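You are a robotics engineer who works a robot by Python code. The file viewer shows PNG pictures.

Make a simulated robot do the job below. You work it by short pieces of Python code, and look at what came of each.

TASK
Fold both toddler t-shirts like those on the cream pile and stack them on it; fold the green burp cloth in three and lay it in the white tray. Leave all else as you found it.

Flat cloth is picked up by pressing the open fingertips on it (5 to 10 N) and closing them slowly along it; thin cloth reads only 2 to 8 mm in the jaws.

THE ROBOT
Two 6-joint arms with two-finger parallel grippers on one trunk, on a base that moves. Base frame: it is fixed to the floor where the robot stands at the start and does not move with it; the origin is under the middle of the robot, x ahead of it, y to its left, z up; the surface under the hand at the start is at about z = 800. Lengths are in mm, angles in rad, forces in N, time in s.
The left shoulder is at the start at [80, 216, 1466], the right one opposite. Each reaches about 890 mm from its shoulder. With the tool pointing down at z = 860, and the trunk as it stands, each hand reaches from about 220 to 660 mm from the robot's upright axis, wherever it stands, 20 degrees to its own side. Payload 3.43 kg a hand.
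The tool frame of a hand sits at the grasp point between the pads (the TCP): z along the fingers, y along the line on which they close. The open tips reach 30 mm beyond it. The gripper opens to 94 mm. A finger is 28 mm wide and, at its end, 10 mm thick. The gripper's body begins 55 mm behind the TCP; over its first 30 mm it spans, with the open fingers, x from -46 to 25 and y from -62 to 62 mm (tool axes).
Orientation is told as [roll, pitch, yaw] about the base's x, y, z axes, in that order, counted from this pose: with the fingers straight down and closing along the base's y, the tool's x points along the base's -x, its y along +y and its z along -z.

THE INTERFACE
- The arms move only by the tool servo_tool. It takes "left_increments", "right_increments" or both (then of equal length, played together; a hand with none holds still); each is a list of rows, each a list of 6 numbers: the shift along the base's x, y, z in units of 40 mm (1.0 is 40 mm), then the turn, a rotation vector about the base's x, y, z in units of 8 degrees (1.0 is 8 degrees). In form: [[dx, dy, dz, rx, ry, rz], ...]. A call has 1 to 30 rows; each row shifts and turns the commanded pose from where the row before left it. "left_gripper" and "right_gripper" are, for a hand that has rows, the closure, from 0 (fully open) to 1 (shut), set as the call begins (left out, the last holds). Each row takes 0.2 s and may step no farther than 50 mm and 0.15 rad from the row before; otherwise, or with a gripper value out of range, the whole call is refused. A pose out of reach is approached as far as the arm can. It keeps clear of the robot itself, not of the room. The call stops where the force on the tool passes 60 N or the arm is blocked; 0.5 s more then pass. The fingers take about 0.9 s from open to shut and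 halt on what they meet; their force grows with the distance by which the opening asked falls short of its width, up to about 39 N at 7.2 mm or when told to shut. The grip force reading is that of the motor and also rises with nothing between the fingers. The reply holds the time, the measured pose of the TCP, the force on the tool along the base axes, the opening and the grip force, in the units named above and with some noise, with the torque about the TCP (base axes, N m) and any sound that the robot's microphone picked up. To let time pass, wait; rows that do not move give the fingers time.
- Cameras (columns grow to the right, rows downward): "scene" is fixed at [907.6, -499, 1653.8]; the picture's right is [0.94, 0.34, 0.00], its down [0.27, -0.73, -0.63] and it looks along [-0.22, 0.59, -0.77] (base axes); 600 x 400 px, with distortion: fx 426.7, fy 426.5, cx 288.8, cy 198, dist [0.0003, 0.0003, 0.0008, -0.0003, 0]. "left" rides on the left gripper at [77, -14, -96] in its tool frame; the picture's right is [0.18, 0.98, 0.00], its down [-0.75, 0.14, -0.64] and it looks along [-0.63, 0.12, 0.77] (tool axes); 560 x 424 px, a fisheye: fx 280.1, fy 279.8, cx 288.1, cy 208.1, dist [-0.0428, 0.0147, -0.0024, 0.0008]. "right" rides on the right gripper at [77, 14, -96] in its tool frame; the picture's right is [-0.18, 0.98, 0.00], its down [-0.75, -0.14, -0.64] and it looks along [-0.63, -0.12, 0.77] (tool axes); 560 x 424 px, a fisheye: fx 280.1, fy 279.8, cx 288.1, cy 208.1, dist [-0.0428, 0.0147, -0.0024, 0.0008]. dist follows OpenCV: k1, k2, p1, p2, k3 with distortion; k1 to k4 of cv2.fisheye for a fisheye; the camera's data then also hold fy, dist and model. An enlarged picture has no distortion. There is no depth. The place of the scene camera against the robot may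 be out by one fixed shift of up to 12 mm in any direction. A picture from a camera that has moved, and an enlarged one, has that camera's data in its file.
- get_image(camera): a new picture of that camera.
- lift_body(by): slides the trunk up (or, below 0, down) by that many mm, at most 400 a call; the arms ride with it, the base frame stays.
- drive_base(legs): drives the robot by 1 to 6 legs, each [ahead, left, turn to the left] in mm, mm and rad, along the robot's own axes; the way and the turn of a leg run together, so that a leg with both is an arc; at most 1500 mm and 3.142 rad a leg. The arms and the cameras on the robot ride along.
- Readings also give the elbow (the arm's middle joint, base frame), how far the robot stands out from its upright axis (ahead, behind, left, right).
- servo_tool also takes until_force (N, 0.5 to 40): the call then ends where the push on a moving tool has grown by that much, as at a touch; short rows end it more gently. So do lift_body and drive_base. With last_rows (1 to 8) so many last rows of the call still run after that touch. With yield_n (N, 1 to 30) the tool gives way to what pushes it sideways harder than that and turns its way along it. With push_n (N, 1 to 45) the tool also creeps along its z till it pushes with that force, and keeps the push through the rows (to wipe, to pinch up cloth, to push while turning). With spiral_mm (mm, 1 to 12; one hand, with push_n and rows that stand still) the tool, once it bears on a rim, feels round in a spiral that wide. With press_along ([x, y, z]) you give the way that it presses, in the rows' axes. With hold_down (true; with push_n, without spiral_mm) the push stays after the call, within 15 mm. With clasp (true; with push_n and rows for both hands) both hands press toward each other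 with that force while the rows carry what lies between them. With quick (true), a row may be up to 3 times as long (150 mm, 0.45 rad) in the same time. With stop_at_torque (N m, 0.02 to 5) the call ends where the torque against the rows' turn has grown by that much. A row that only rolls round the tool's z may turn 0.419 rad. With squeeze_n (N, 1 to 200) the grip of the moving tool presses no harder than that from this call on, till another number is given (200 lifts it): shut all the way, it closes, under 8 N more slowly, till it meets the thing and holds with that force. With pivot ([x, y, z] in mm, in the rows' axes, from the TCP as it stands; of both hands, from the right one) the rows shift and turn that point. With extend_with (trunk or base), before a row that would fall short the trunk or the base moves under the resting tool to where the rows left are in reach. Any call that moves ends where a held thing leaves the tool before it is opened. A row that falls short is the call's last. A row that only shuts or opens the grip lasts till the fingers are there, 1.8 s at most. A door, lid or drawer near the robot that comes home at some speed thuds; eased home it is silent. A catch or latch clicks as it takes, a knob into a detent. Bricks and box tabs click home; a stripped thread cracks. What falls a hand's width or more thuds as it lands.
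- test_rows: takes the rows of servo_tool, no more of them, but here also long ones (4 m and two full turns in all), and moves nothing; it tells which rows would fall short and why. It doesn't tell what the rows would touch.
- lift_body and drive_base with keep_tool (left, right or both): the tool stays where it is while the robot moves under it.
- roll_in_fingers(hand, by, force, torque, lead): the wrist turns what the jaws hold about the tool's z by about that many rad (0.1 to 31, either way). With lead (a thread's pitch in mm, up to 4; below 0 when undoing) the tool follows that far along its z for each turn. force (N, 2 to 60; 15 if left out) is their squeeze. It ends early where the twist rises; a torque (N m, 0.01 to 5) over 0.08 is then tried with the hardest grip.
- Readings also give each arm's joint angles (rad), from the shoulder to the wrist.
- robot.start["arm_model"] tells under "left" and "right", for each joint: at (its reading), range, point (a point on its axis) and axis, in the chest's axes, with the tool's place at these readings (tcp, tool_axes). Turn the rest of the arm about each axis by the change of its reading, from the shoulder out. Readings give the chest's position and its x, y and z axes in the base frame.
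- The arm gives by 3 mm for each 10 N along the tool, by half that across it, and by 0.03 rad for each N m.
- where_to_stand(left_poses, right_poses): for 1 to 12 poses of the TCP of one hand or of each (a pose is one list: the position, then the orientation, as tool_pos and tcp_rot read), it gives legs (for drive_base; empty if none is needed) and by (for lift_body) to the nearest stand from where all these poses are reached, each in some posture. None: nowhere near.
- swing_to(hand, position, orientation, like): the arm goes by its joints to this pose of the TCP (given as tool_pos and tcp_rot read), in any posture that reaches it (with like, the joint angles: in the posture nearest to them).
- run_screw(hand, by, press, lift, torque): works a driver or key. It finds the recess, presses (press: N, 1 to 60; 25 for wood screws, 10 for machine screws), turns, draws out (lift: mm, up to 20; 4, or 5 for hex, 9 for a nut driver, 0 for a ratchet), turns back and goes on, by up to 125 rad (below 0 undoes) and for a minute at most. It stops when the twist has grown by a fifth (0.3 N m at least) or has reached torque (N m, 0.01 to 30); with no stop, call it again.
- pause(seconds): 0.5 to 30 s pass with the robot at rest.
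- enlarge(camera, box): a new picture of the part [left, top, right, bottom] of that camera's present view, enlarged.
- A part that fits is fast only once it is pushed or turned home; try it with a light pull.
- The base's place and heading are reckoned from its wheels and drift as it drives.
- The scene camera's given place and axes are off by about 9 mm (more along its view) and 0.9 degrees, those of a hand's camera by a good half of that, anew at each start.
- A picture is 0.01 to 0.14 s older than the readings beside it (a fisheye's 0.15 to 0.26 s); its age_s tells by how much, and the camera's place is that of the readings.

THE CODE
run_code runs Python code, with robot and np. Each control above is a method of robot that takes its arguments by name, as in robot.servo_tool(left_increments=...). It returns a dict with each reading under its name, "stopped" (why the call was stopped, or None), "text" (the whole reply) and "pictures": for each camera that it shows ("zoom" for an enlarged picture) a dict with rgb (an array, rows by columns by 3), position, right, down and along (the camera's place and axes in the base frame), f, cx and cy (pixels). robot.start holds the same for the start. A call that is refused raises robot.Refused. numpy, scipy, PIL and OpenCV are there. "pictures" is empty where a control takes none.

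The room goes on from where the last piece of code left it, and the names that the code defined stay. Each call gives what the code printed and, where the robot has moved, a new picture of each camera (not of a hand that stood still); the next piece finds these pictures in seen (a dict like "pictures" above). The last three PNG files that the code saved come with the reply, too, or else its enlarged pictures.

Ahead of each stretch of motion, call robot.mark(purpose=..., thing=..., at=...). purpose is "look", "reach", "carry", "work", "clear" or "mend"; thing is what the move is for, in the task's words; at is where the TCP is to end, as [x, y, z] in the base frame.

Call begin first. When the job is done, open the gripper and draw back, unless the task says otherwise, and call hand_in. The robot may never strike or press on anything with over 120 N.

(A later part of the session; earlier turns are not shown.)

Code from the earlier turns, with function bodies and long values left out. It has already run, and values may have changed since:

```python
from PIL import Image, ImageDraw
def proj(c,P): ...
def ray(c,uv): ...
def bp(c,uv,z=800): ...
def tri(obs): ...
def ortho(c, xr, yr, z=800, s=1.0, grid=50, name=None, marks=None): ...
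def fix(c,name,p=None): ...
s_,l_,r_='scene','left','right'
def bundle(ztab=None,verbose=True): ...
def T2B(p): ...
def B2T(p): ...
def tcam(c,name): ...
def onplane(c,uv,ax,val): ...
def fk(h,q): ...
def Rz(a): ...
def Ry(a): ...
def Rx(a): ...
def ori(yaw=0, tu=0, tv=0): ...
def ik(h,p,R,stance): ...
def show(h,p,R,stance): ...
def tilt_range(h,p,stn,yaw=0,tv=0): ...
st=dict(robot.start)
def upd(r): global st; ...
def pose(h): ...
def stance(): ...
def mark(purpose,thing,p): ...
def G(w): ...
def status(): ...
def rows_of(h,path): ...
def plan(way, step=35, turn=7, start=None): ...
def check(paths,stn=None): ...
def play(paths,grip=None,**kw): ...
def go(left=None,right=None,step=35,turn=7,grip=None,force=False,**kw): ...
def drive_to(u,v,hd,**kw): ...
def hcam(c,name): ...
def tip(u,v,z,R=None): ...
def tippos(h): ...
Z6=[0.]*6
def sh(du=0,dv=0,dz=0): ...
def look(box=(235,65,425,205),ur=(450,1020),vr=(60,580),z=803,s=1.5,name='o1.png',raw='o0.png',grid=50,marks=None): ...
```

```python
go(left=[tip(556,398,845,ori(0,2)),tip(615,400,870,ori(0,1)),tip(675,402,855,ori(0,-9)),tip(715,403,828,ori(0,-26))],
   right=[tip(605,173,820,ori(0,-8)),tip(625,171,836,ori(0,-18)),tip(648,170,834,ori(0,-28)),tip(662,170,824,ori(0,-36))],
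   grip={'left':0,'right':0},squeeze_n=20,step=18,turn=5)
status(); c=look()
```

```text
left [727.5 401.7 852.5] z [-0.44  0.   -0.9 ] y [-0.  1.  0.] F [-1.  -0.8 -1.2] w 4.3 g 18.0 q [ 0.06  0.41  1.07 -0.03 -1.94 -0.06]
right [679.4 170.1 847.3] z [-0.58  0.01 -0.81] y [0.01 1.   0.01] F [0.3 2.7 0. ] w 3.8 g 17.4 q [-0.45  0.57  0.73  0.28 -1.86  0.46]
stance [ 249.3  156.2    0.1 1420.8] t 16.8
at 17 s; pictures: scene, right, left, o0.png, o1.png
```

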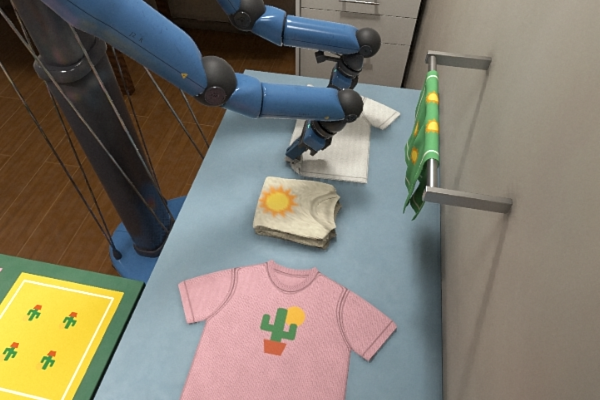

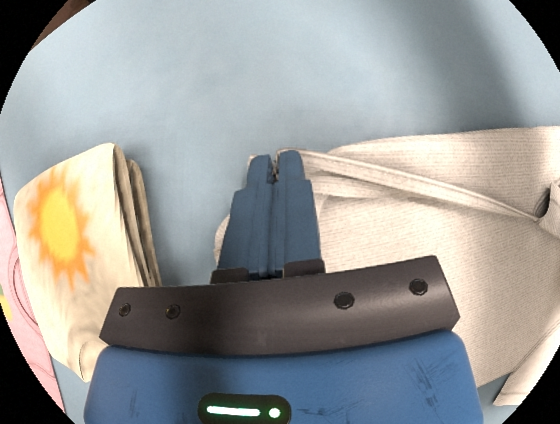

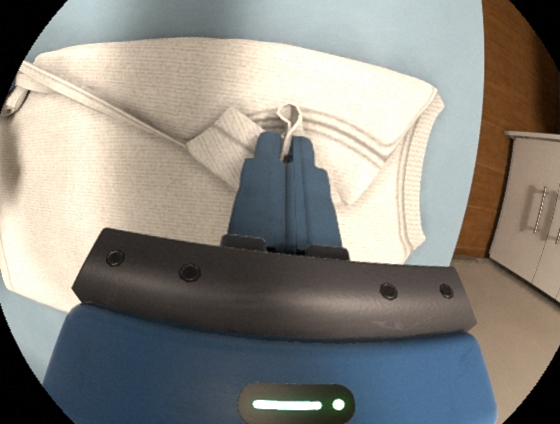

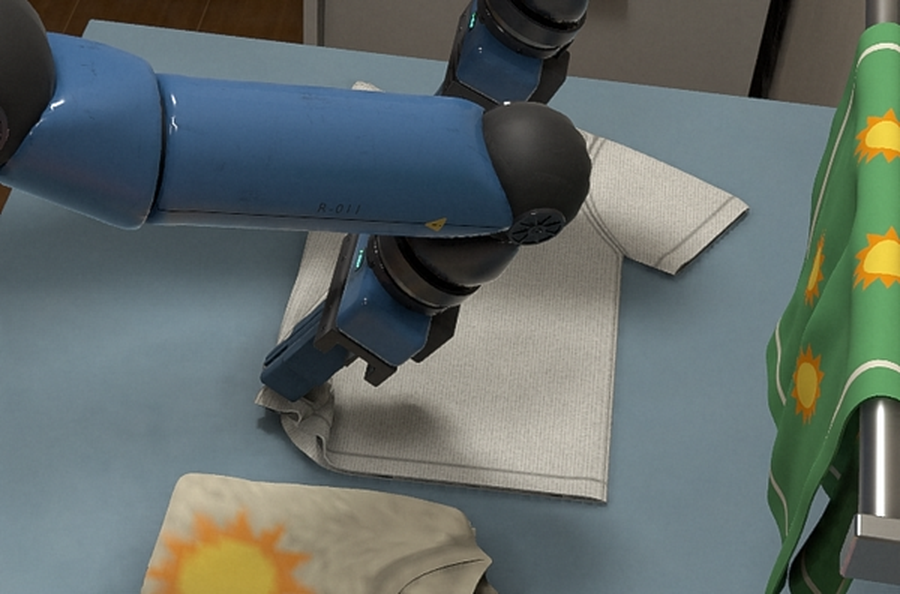

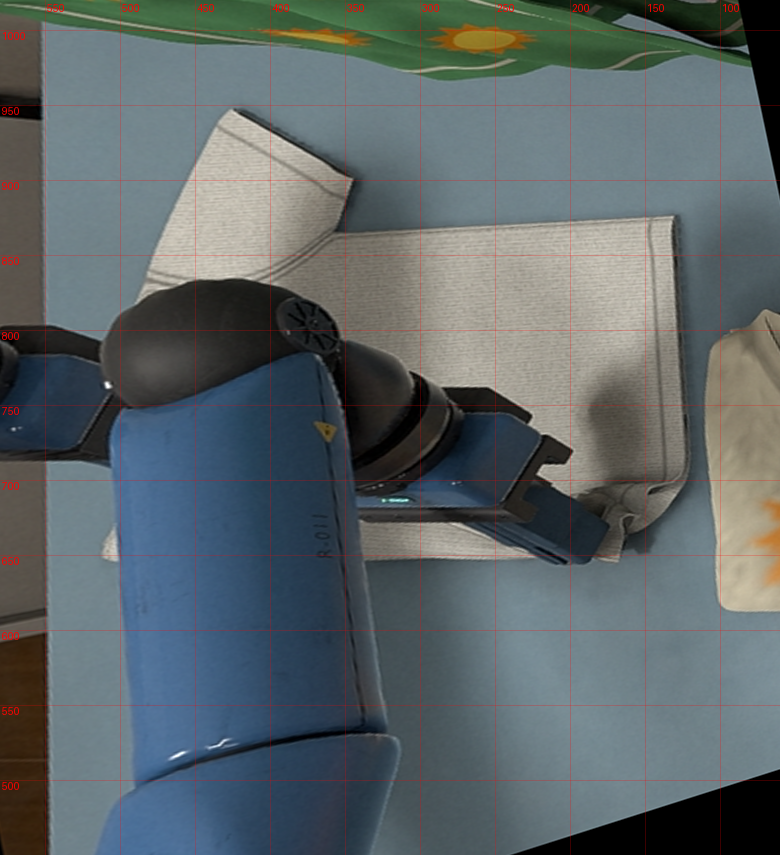

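```python
def hview(h,ur,vr,z=806,s=1.5,name='o2.png',grid=50,marks=None,fresh=False):
    pic=robot.get_image(camera=h)['pictures'][h]
    c=hcam(pic,h); ortho(c,ur,vr,z=z,s=s,grid=grid,name=name,marks=marks); return c
def zoom(cam,box,name):
    z=robot.enlarge(camera=cam,box=list(box))['pictures']['zoom']
    Image.fromarray(z['rgb']).resize((840,int(840*z['rgb'].shape[0]/z['rgb'].shape[1])),Image.LANCZOS).save(name); return hcam(z,cam)
cl=hview('left',(580,900),(100,560),z=808,s=2,name='o1.png',grid=25)
cr=hview('right',(580,900),(100,560),z=808,s=2,name='o2.png',grid=25)
z=zoom('scene',(270,140,336,184),'o3.png')
```

```text
at 17 s; pictures: o1.png, o2.png, o3.png
```

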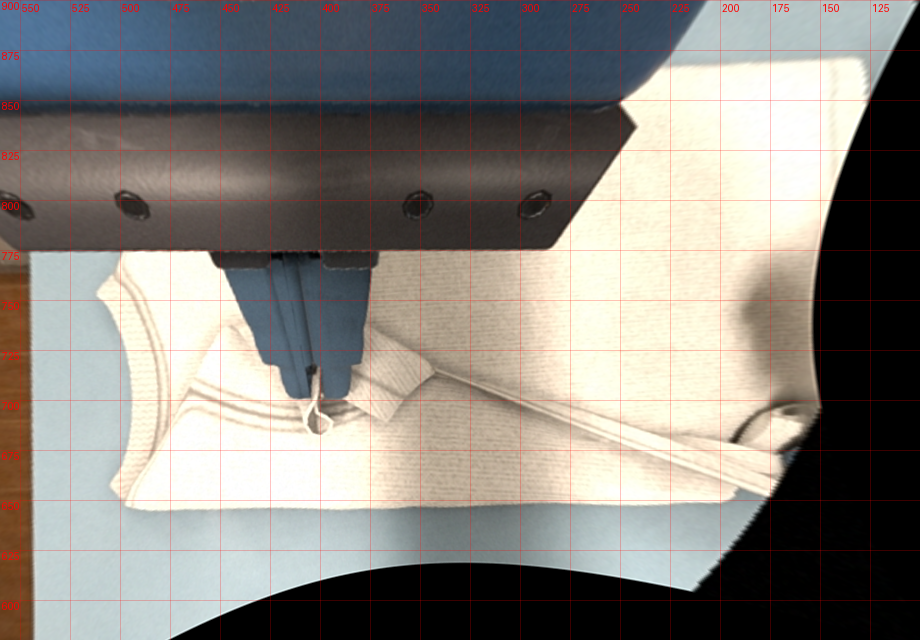

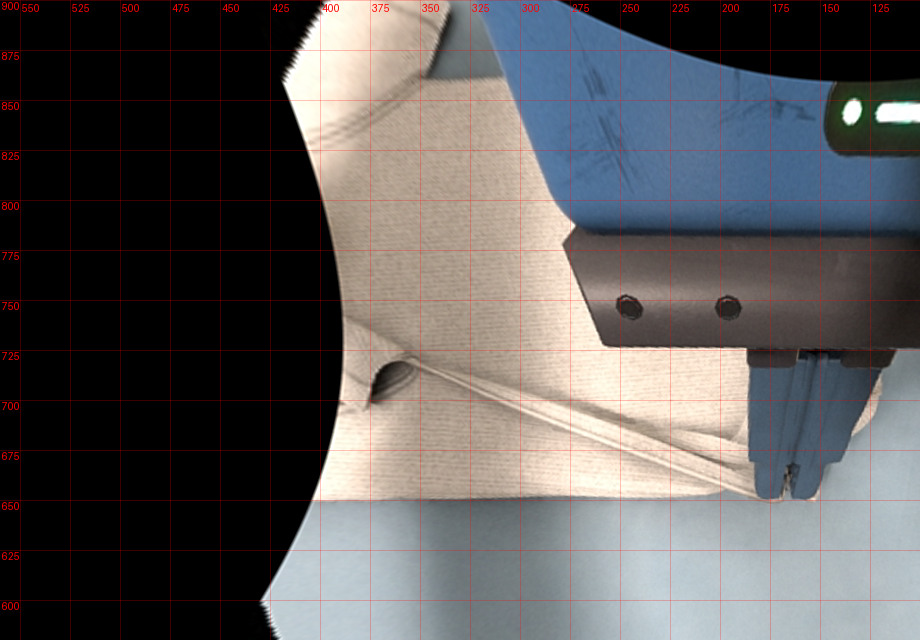

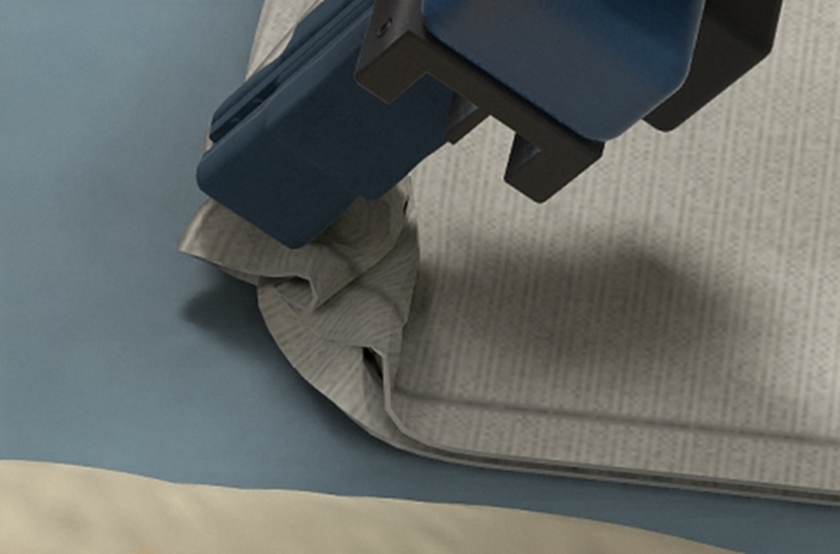

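```python
mark('work','white toddler t-shirt',(698,403,853))
go(left=[tip(680,403,850,ori(0,-18)),tip(645,403,856,ori(0,-14)),tip(662,403,838,ori(0,-20)),tip(682,403,826,ori(0,-28))],
   right=[tip(658,168,832,ori(0,-36)),tip(652,166,838,ori(0,-36)),tip(657,165,836,ori(0,-36)),tip(662,165,832,ori(0,-36))],
   step=18,turn=5,force=True)
status()
cl=hview('left',(580,900),(100,560),z=808,s=2,name='o1.png',grid=25)
z=zoom('scene',(270,140,336,184),'o3.png')
```

```text
IK [('left', 1, array([699., 403., 875.]), ['wrist'], array([ 0.07,  0.24,  1.41, -0.03, -2.  , -0.08])), ('left', 2, array([683., 403., 880.]), ['wrist'], array([ 0.07,  0.17,  1.54, -0.02, -2.01, -0.08])), ('left', 3, array([661., 403., 884.]), ['wrist'], array([ 0.08,  0.09,  1.66, -0.02, -2.01, -0.09]))] 7
left [697.3 403.3 853. ] z [-0.47 -0.   -0.88] y [ 0.  1. -0.] F [-1.7 -1.6 -1.8] w 4.3 g 18.1 q [ 0.07  0.32  1.19 -0.04 -2.   -0.08]
right [680.1 164.4 856. ] z [-0.59 -0.   -0.81] y [-0.  1. -0.] F [-1.7  2.9  0.9] w 3.8 g 17.5 q [-0.45  0.55  0.78  0.27 -1.91  0.46]
stance [ 249.6  156.2    0.1 1420.8] t 19.0
at 19 s; pictures: scene, right, left, o1.png, o3.png
```

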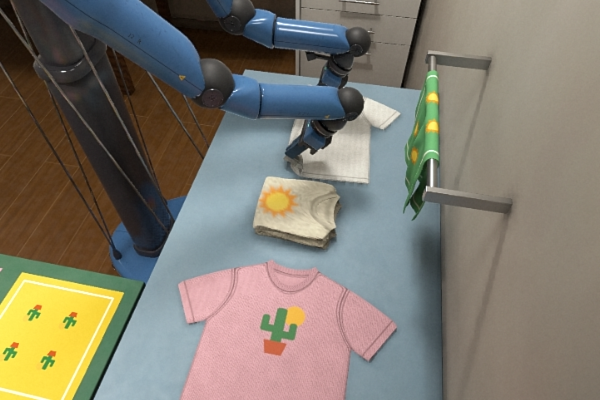

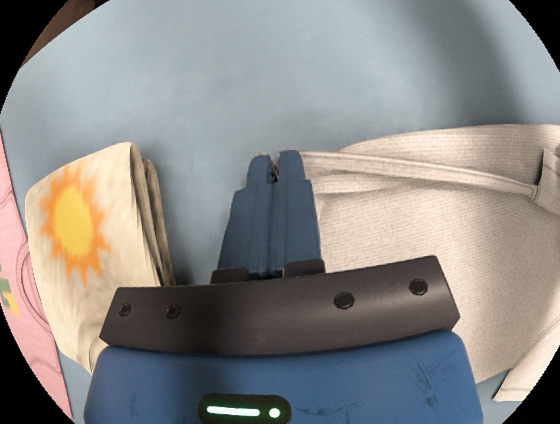

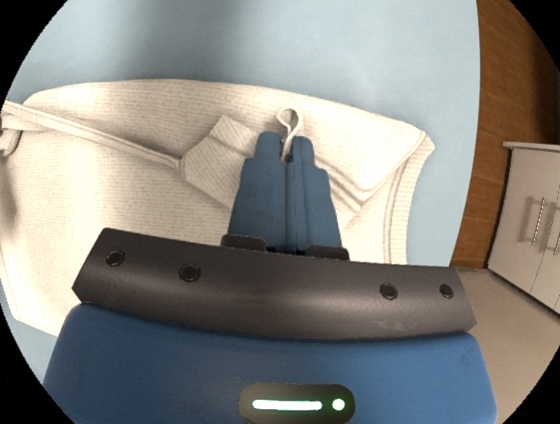

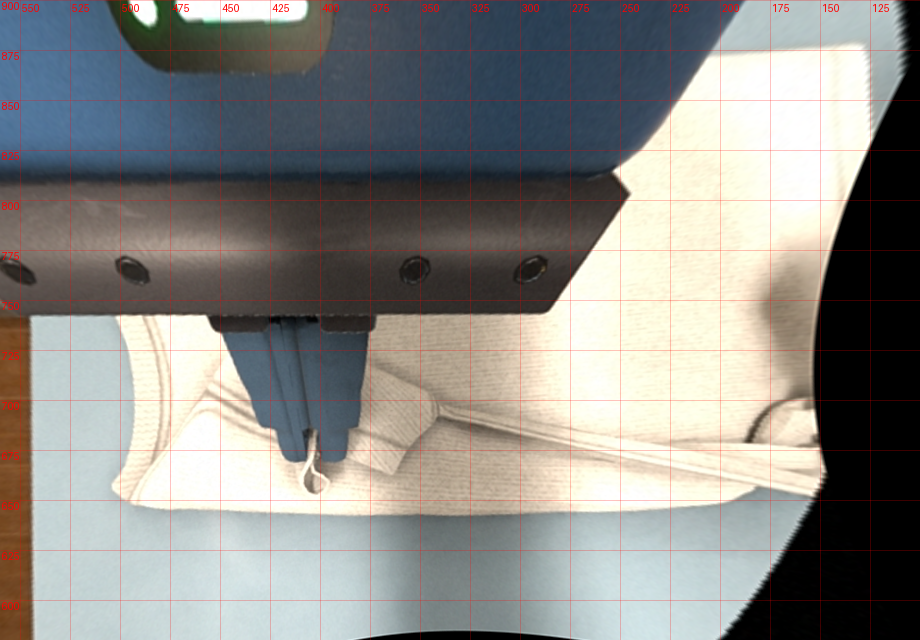

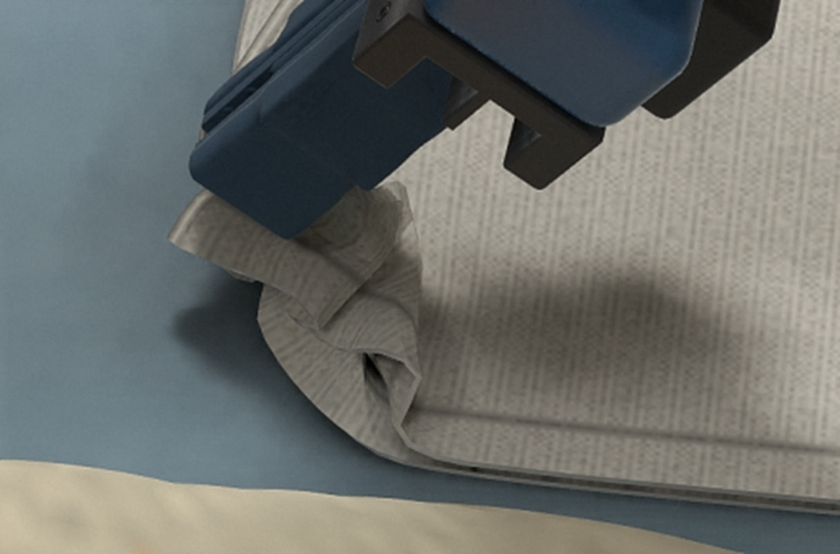

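```python
mark('mend','white toddler t-shirt',(690,403,853))
go(left=[tip(645,403,868,ori(0,-8)),tip(590,402,888,ori(0,0)),tip(568,402,880,ori(0,0)),tip(610,402,872,ori(0,-6)),tip(650,403,850,ori(0,-14)),tip(675,403,826,ori(0,-26))],
   right=[tip(645,165,842,ori(0,-30)),tip(620,165,845,ori(0,-24)),tip(605,165,840,ori(0,-24)),tip(620,165,842,ori(0,-28)),tip(640,165,838,ori(0,-33)),tip(652,165,830,ori(0,-38))],
   step=20,turn=5,force=True)
status()
cl=hview('left',(580,900),(100,560),z=808,s=2,name='o1.png',grid=25)
z=zoom('scene',(270,140,336,184),'o3.png')
```

```text
IK [('left', 0, array([688., 403., 866.]), ['wrist'], array([ 0.07,  0.24,  1.37, -0.03, -2.02, -0.08])), ('left', 1, array([677., 403., 877.]), ['wrist'], array([ 0.07,  0.16,  1.54, -0.03, -2.02, -0.08])), ('left', 2, array([665., 403., 888.]), ['wrist'], array([ 0.08,  0.08,  1.68, -0.02, -2.  , -0.09]))] 9
left [687.6 403.1 852.5] z [-0.44  0.   -0.9 ] y [-0.  1.  0.] F [-2.6 -0.9 -0.1] w 4.3 g 17.9 q [ 0.07  0.27  1.27 -0.04 -2.   -0.07]
right [669.8 165.2 853.4] z [-0.62 -0.   -0.79] y [-0.  1. -0.] F [0.3 2.9 0.6] w 3.8 g 18.0 q [-0.45  0.55  0.78  0.29 -1.92  0.46]
stance [ 249.2  156.1    0.1 1420.8] t 22.9
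at 23 s; pictures: scene, right, left, o1.png, o3.png
```

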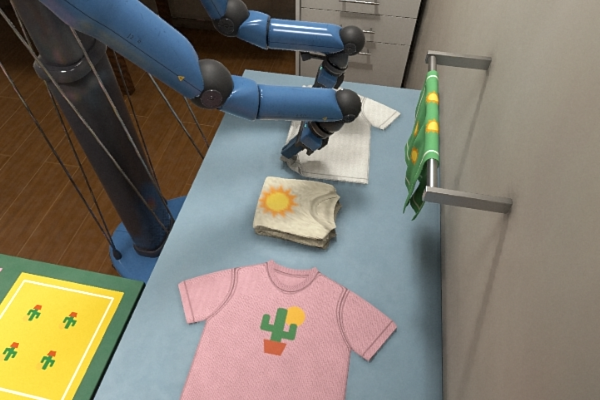

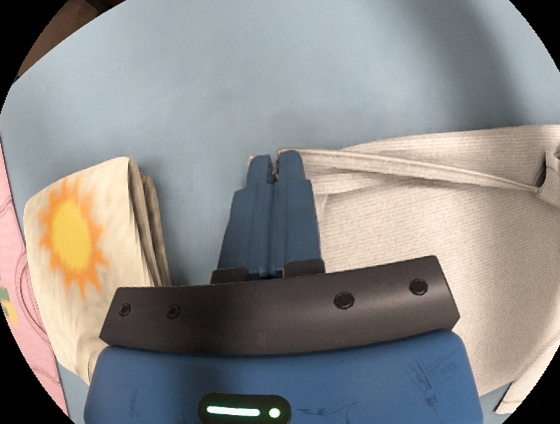

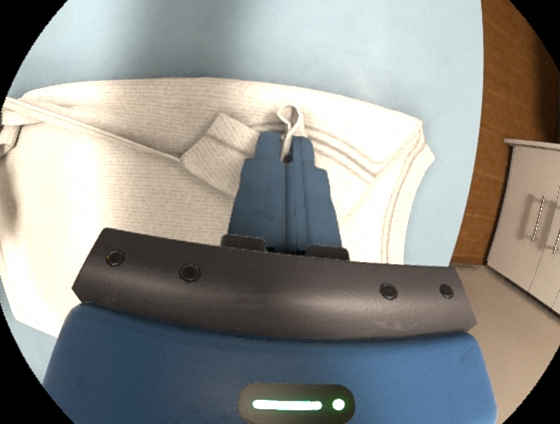

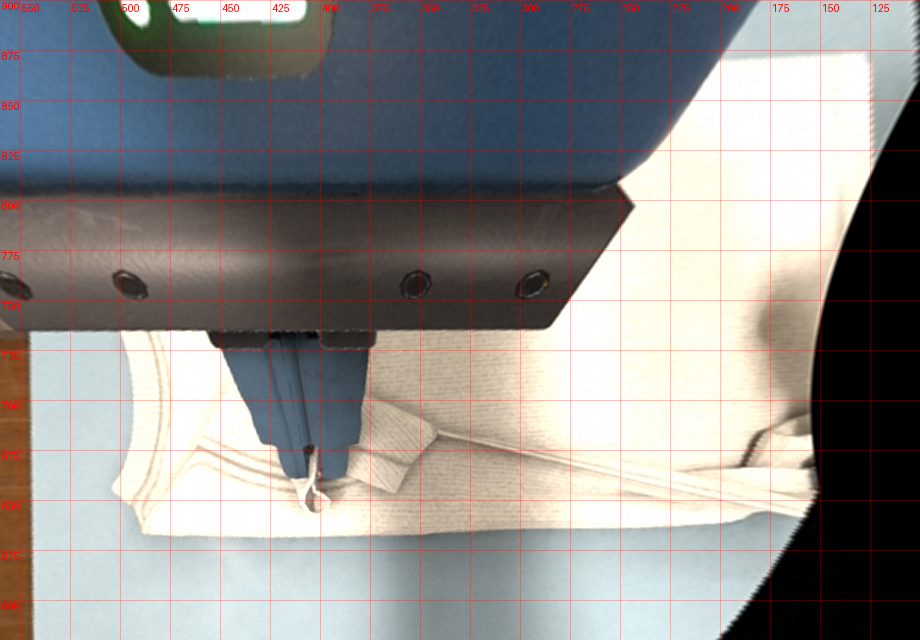

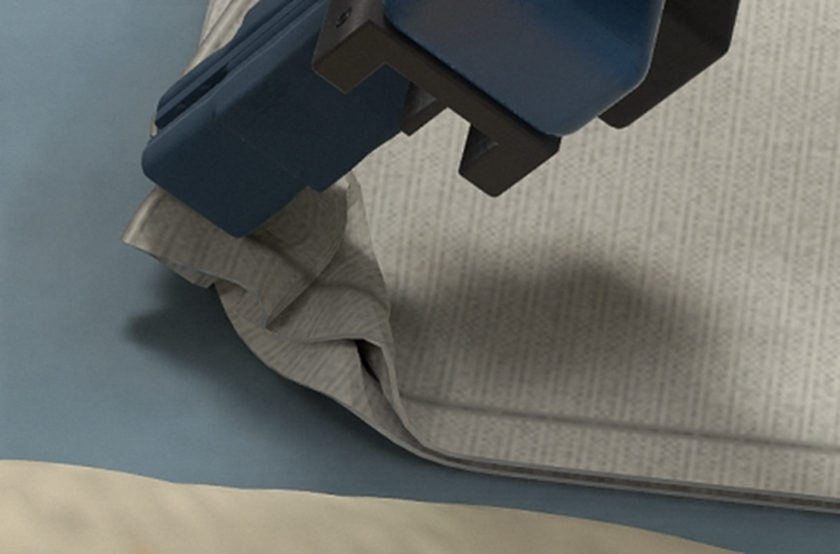

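```python
mark('clear','white toddler t-shirt',(740,400,900))
upd(robot.servo_tool(left_increments=[Z6],left_gripper=G(40)))
go(left=[tip(705,403,850,ori(0,-16)),tip(740,400,875,ori(0,-5))],step=25,force=True)
status()
cl=hview('left',(580,900),(100,560),z=808,s=2,name='o1.png',grid=25)
z=zoom('right',(380,80,560,300),'o3.png')
```

```text
left [742.6 400.1 905. ] z [-0.09 -0.   -1.  ] y [ 0.  1. -0.] F [-1.8  0.1 -0.6] w 40.3 g 0.0 q [ 0.07  0.21  1.58 -0.   -1.88 -0.07]
right [670.2 165.2 853.3] z [-0.62 -0.   -0.79] y [-0.  1. -0.] F [-0.5  2.1  0. ] w 3.8 g 17.7 q [-0.45  0.55  0.78  0.29 -1.92  0.46]
stance [ 250.   156.3    0.1 1420.7] t 25.4
at 25 s; pictures: scene, left, o1.png, o3.png
```

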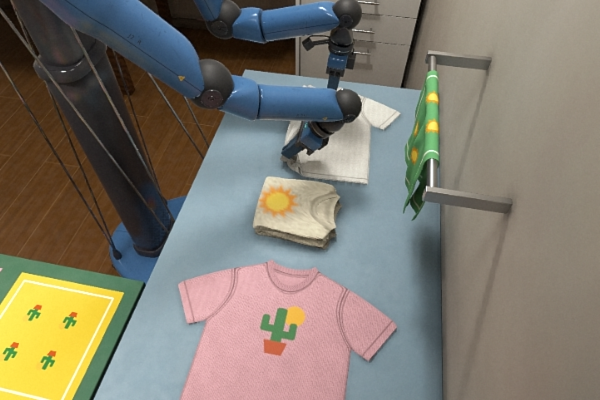

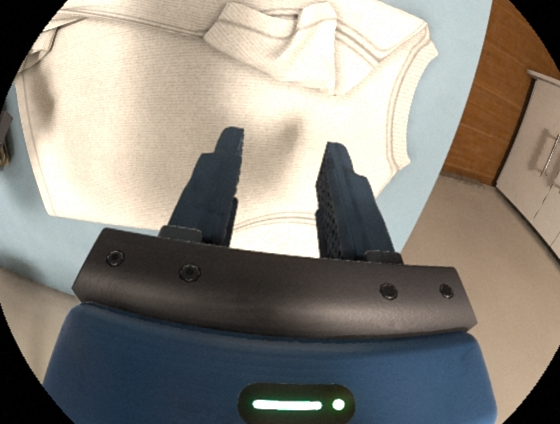

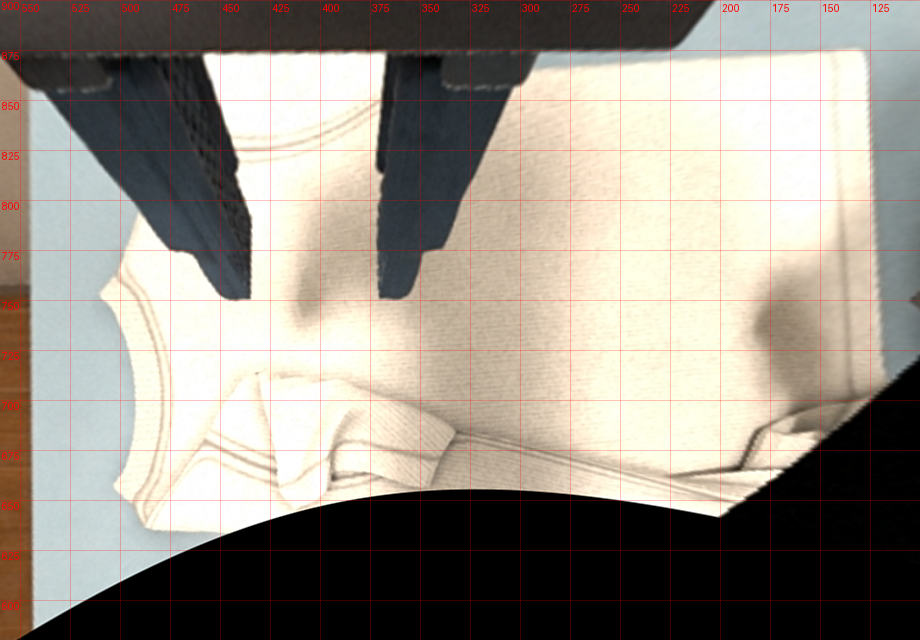

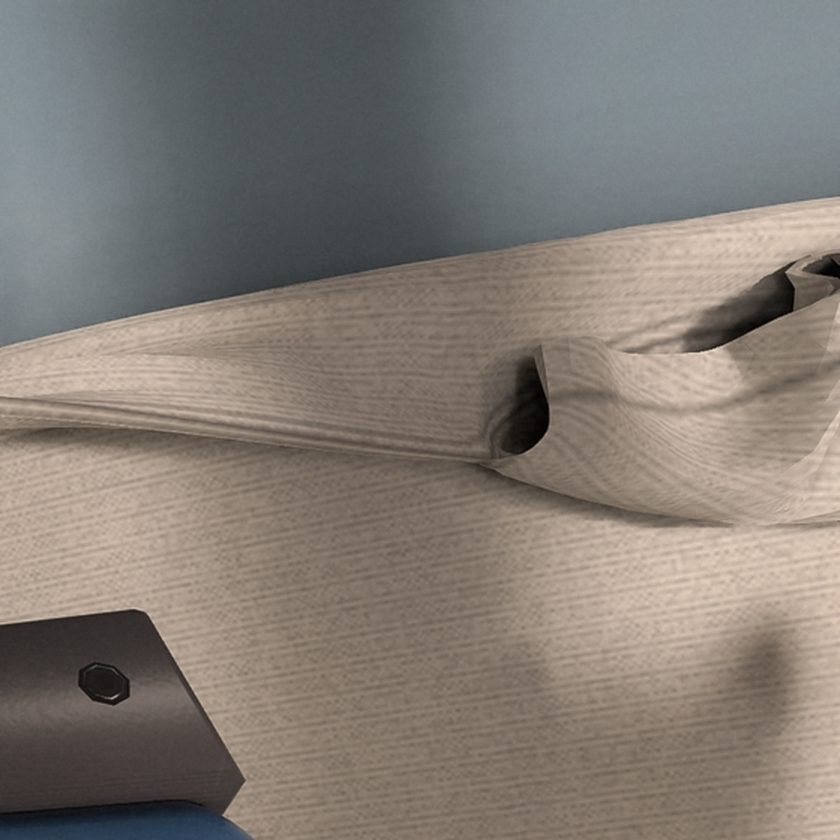

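```python
mark('work','white toddler t-shirt',(790,390,841))
go(left=[tip(640,402,850),tip(620,402,818),tip(630,402,811),tip(700,398,810.5),tip(790,392,810.5),tip(815,395,850)],grip={'left':24},step=22,force=True)
status()
cl=hview('right',(580,900),(100,560),z=808,s=2,name='o1.png',grid=25)
z=zoom('right',(380,80,560,300),'o3.png')
z=zoom('scene',(270,70,390,150),'o2.png')
```

```text
left [814.6 394.1 880.1] z [-0.    0.01 -1.  ] y [-0.    1.    0.01] F [ 1.2 -1.6 -0.9] w 23.2 g 0.2 q [ 0.04  0.37  1.28 -0.01 -1.65 -0.04]
right [670.3 165.2 853.2] z [-0.62 -0.   -0.79] y [-0.  1. -0.] F [-0.1  1.8  0.7] w 3.8 g 17.6 q [-0.45  0.55  0.77  0.29 -1.92  0.46]
stance [ 250.   156.3    0.1 1420.7] t 29.2
at 29 s; pictures: scene, left, o1.png, o3.png, o2.png
```

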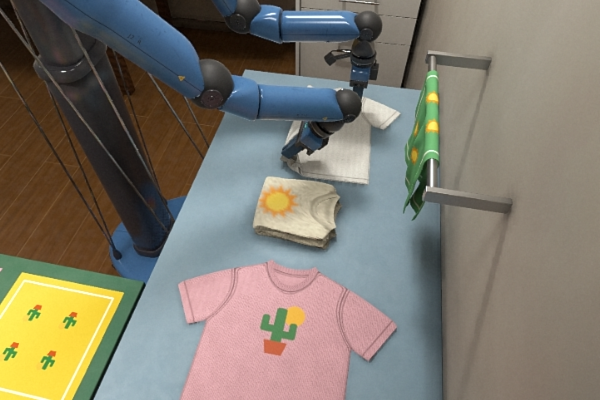

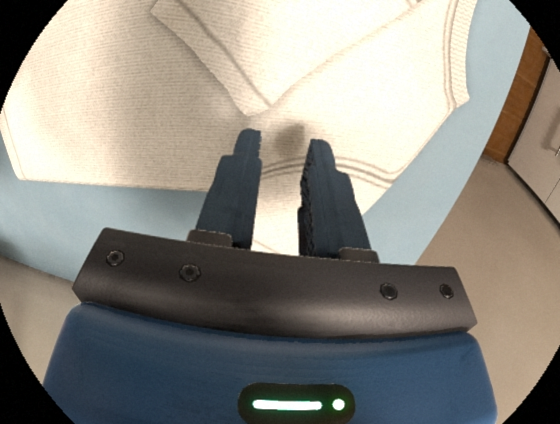

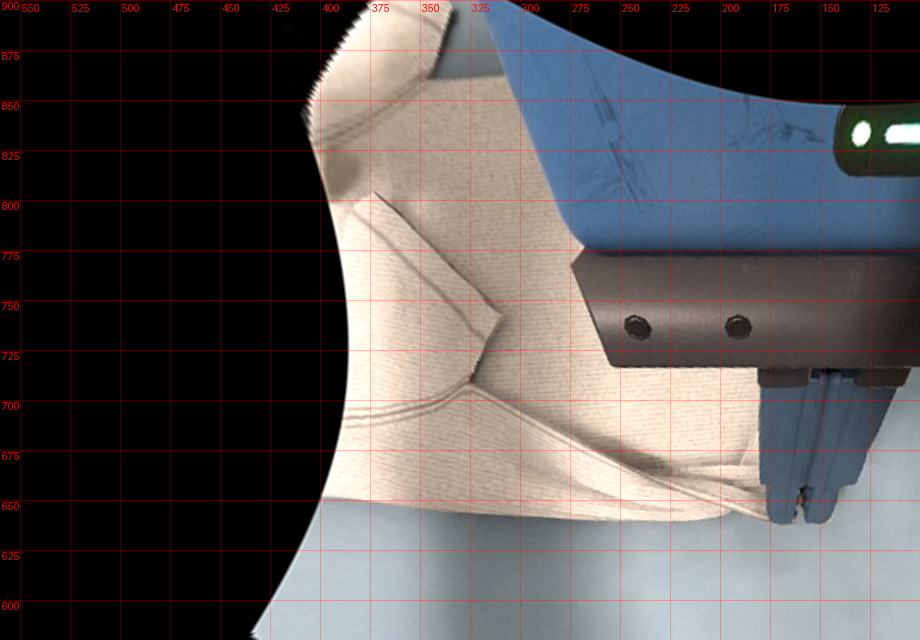

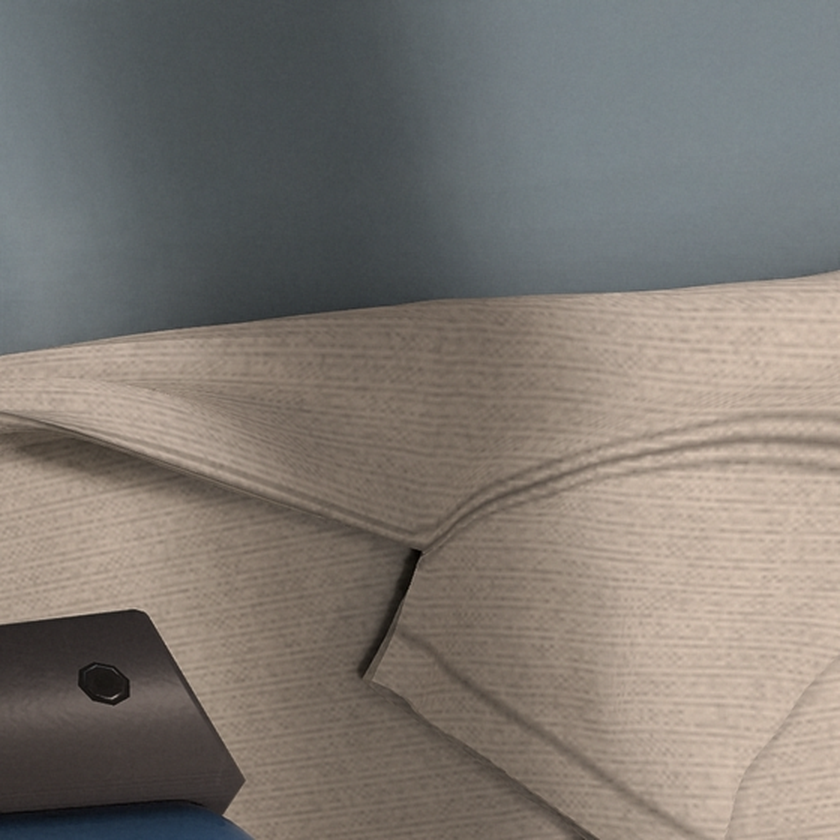

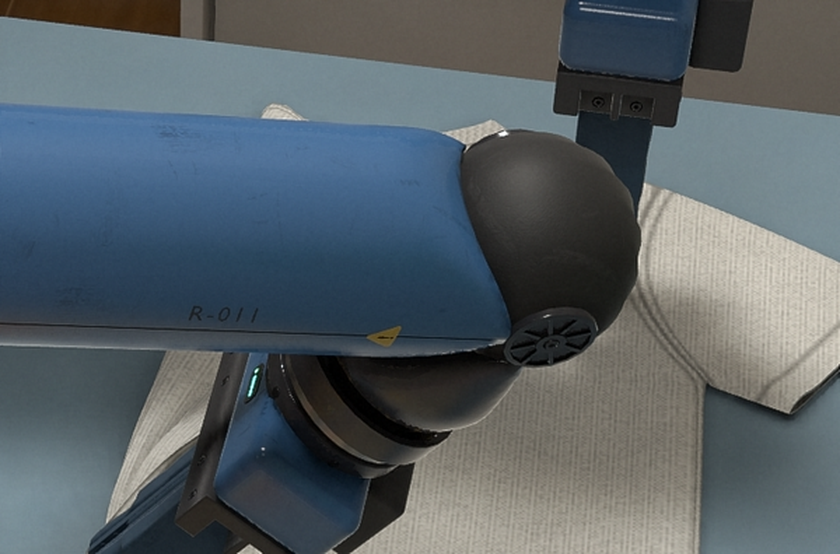

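```python
mark('mend','white toddler t-shirt',(592,165,834))
go(right=[tip(618,166,828,ori(0,-18)),tip(590,168,805)],step=18,turn=6,force=True)
upd(robot.servo_tool(right_increments=[Z6,sh(0,-4,0),sh(0,-4,0)],right_gripper=G(44)))
go(right=[tip(588,160,830,ori(10)),tip(582,152,845,ori(90))],step=18,turn=8,force=True)
status()
c=look()
```

```text
left [814.6 394.1 879.9] z [-0.    0.01 -1.  ] y [-0.    1.    0.01] F [ 0.1  1.9 -2. ] w 23.2 g 0.1 q [ 0.04  0.37  1.28 -0.01 -1.65 -0.04]
right [582.  151.8 875.1] z [ 0. -0. -1.] y [-1.   -0.01 -0.  ] F [ 1.4 -0.2  0.2] w 43.8 g 0.0 q [-0.7  -0.07  1.83 -0.   -1.76 -0.88]
stance [ 249.9  156.2    0.1 1420.7] t 36.0
at 36 s; pictures: scene, right, o0.png, o1.png
```

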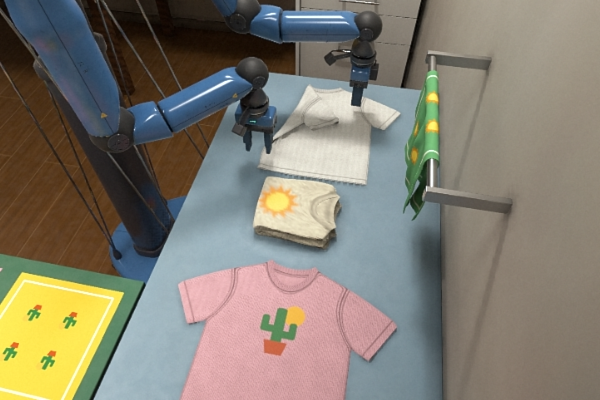

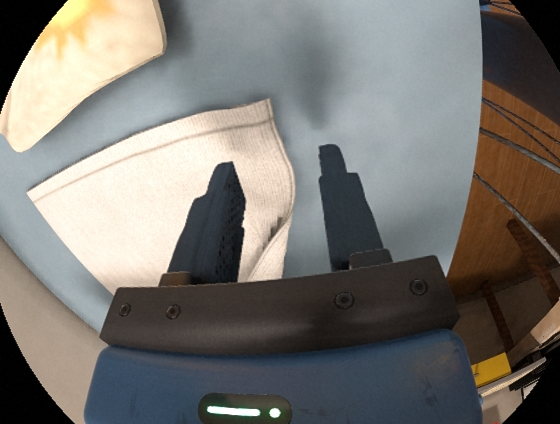

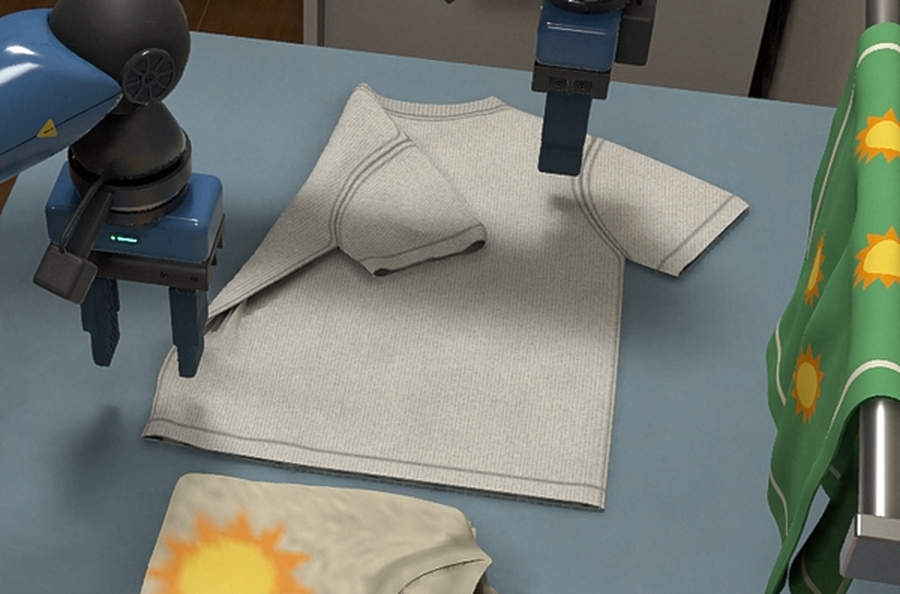

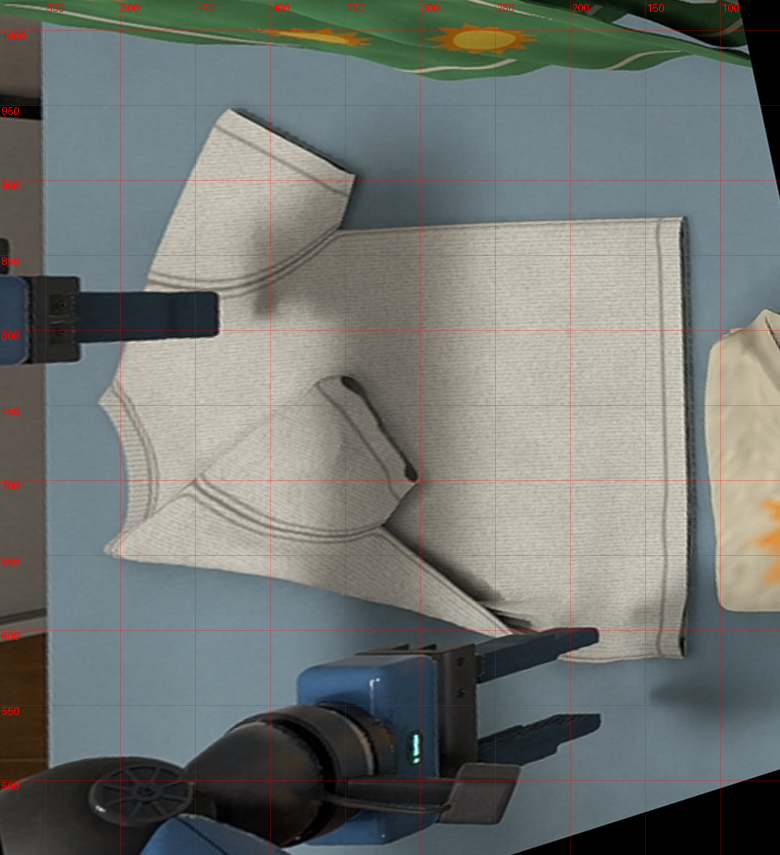

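```python
def press(h,F=7,n=3,dz=0,along=None):
    kw={} if along is None else {'press_along':[float(v) for v in T2B(along)]}
    return upd(robot.servo_tool(**{h+'_increments':[sh(0,0,dz)]+[Z6]*(n-1)},push_n=F,**kw))
def close_steps(shift,n=4,sq=20):
    # shift: {hand:(du,dv,dz)} total shift while closing
    w0={h:st[h+'_gripper_width'] for h in shift}
    for i in range(1,n+1):
        a={}
        for h,s in shift.items():
            a[h+'_increments']=[sh(*(np.array(s,float)/n))]
            a[h+'_gripper']=1. if i==n else G(w0[h]-(w0[h]-4)*i/n)
        upd(robot.servo_tool(**a,squeeze_n=sq))
        print([ (h,st[h+'_gripper_width'],st[h+'_ft_force'][2],round(tippos(h)[2],1)) for h in shift],st['clock'])
mark('reach','white toddler t-shirt',(591,141,832))
go(right=[tip(590,143,820,ori(90)),tip(591,141,806,ori(90))],left=[tip(765,398,848,ori(-30)),tip(738,392,838,ori(-52))],grip={'right':34,'left':36},step=20)
press('right',7,3,-3)
close_steps({'right':(13,0,0)})
status()
cl=hview('left',(600,850),(270,540),z=808,s=3,name='o1.png',grid=25)
z=zoom('right',(210,100,350,220),'o3.png')
z=zoom('scene',(285,80,375,140),'o2.png')
```

```text
[('right', 28.7, 4.1, np.float64(802.2))] 39.7
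[('right', 18.8, 3.4, np.float64(802.2))] 40.5
[('right', 10.6, 4.2, np.float64(802.2))] 41.1
[('right', 2.7, 4.5, np.float64(802.2))] 41.5
left [737.6 391.8 868.3] z [ 0. -0. -1.] y [ 0.79  0.62 -0.  ] F [-0.  -0.1 -1.1] w 36.3 g 0.1 q [ 0.05  0.14  1.56  0.   -1.7  -0.96]
right [603.2 141.5 832.2] z [ 0. -0. -1.] y [-1.  0. -0.] F [-1.7 -0.6  4.5] w 2.7 g 26.5 q [-0.64 -0.05  1.67 -0.   -1.62 -0.93]
stance [ 249.4  156.4    0.1 1420.8] t 41.5
at 42 s; pictures: scene, right, left, o1.png, o3.png, o2.png
```

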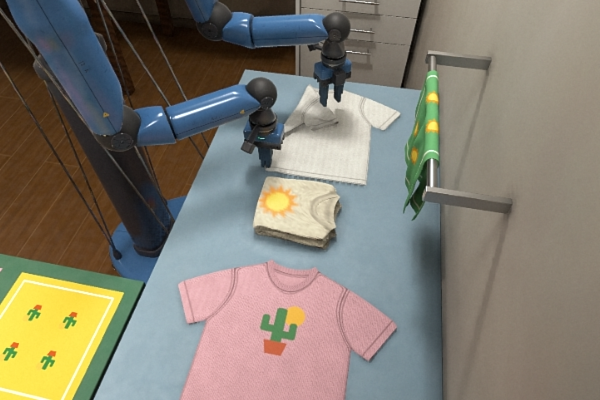

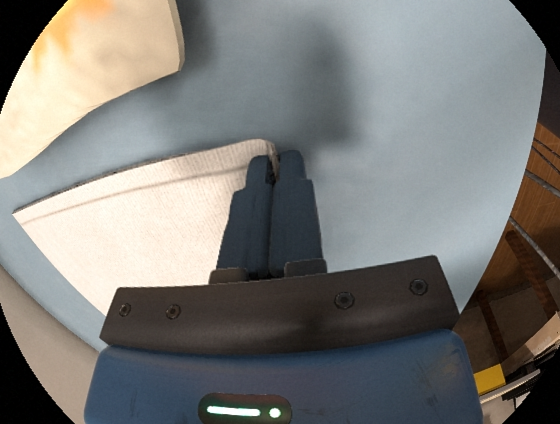

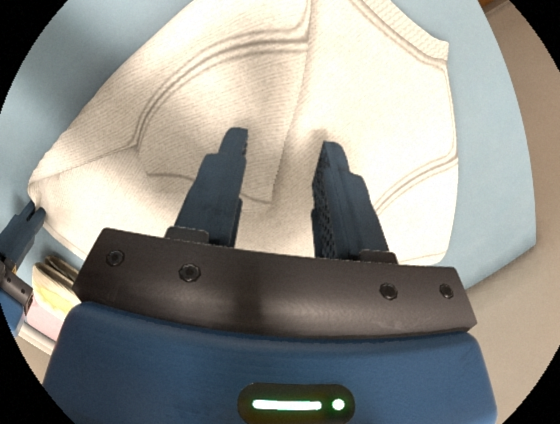

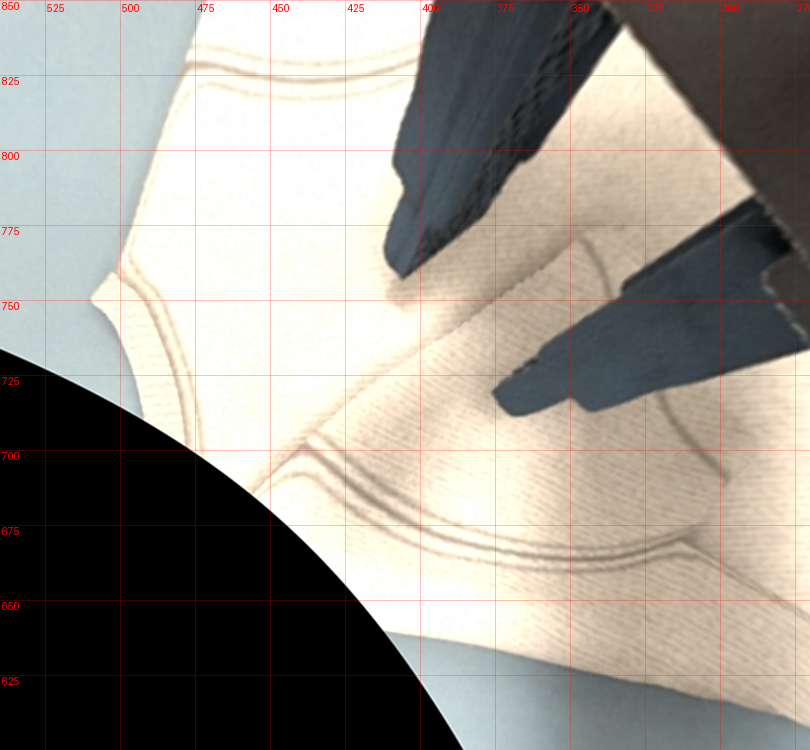

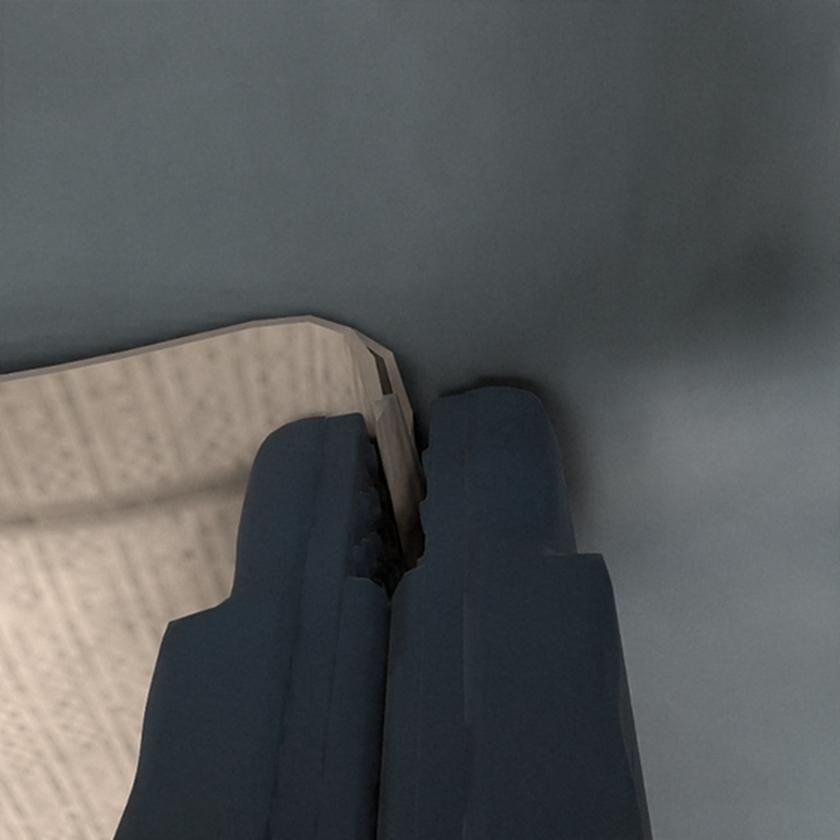

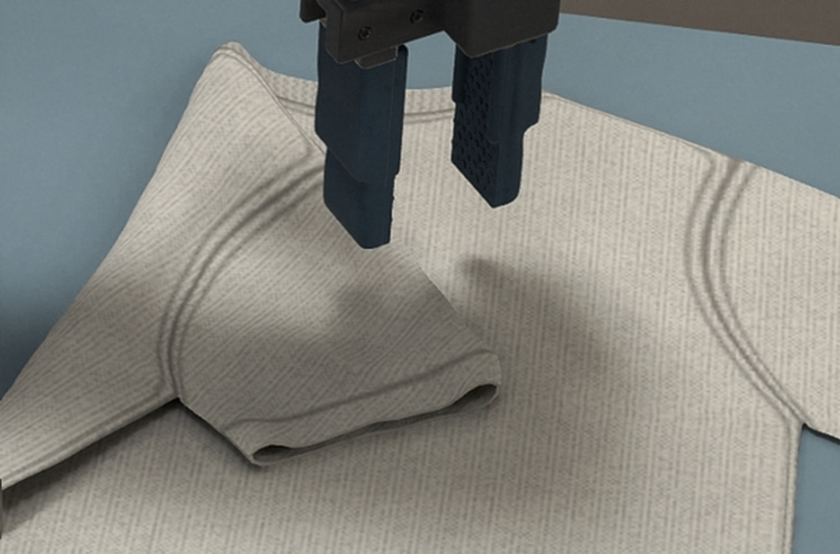

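```python
mark('mend','white toddler t-shirt',(729,395,835))
go(left=[tip(729,395,805,ori(-52))],step=14)
print(tippos('left'),st['left_ft_force'])
close_steps({'left':(-10,-8,0)},n=3)
status()
z=zoom('left',(210,80,350,220),'o3.png')
z=zoom('scene',(285,80,375,140),'o2.png')
```

```text
[729.05 394.9  805.2 ] [-0.8, 1.0, -0.7]
[('left', 24.4, -0.6, np.float64(805.0))] 43.6
[('left', 14.3, -0.1, np.float64(805.3))] 44.3
[('left', 2.5, 1.1, np.float64(805.8))] 45.0
left [719.2 386.3 835.8] z [-0.  0. -1.] y [ 0.79  0.62 -0.  ] F [1.4 1.8 1.1] w 2.5 g 31.7 q [ 0.04  0.1   1.52  0.   -1.62 -0.95]
right [603.5 141.7 832.2] z [-0. -0. -1.] y [-1.  0.  0.] F [-1.3 -1.4  4.6] w 2.7 g 19.4 q [-0.63 -0.04  1.67 -0.   -1.63 -0.93]
stance [ 249.3  156.1    0.1 1420.8] t 45.0
at 45 s; pictures: scene, left, o3.png, o2.png
```

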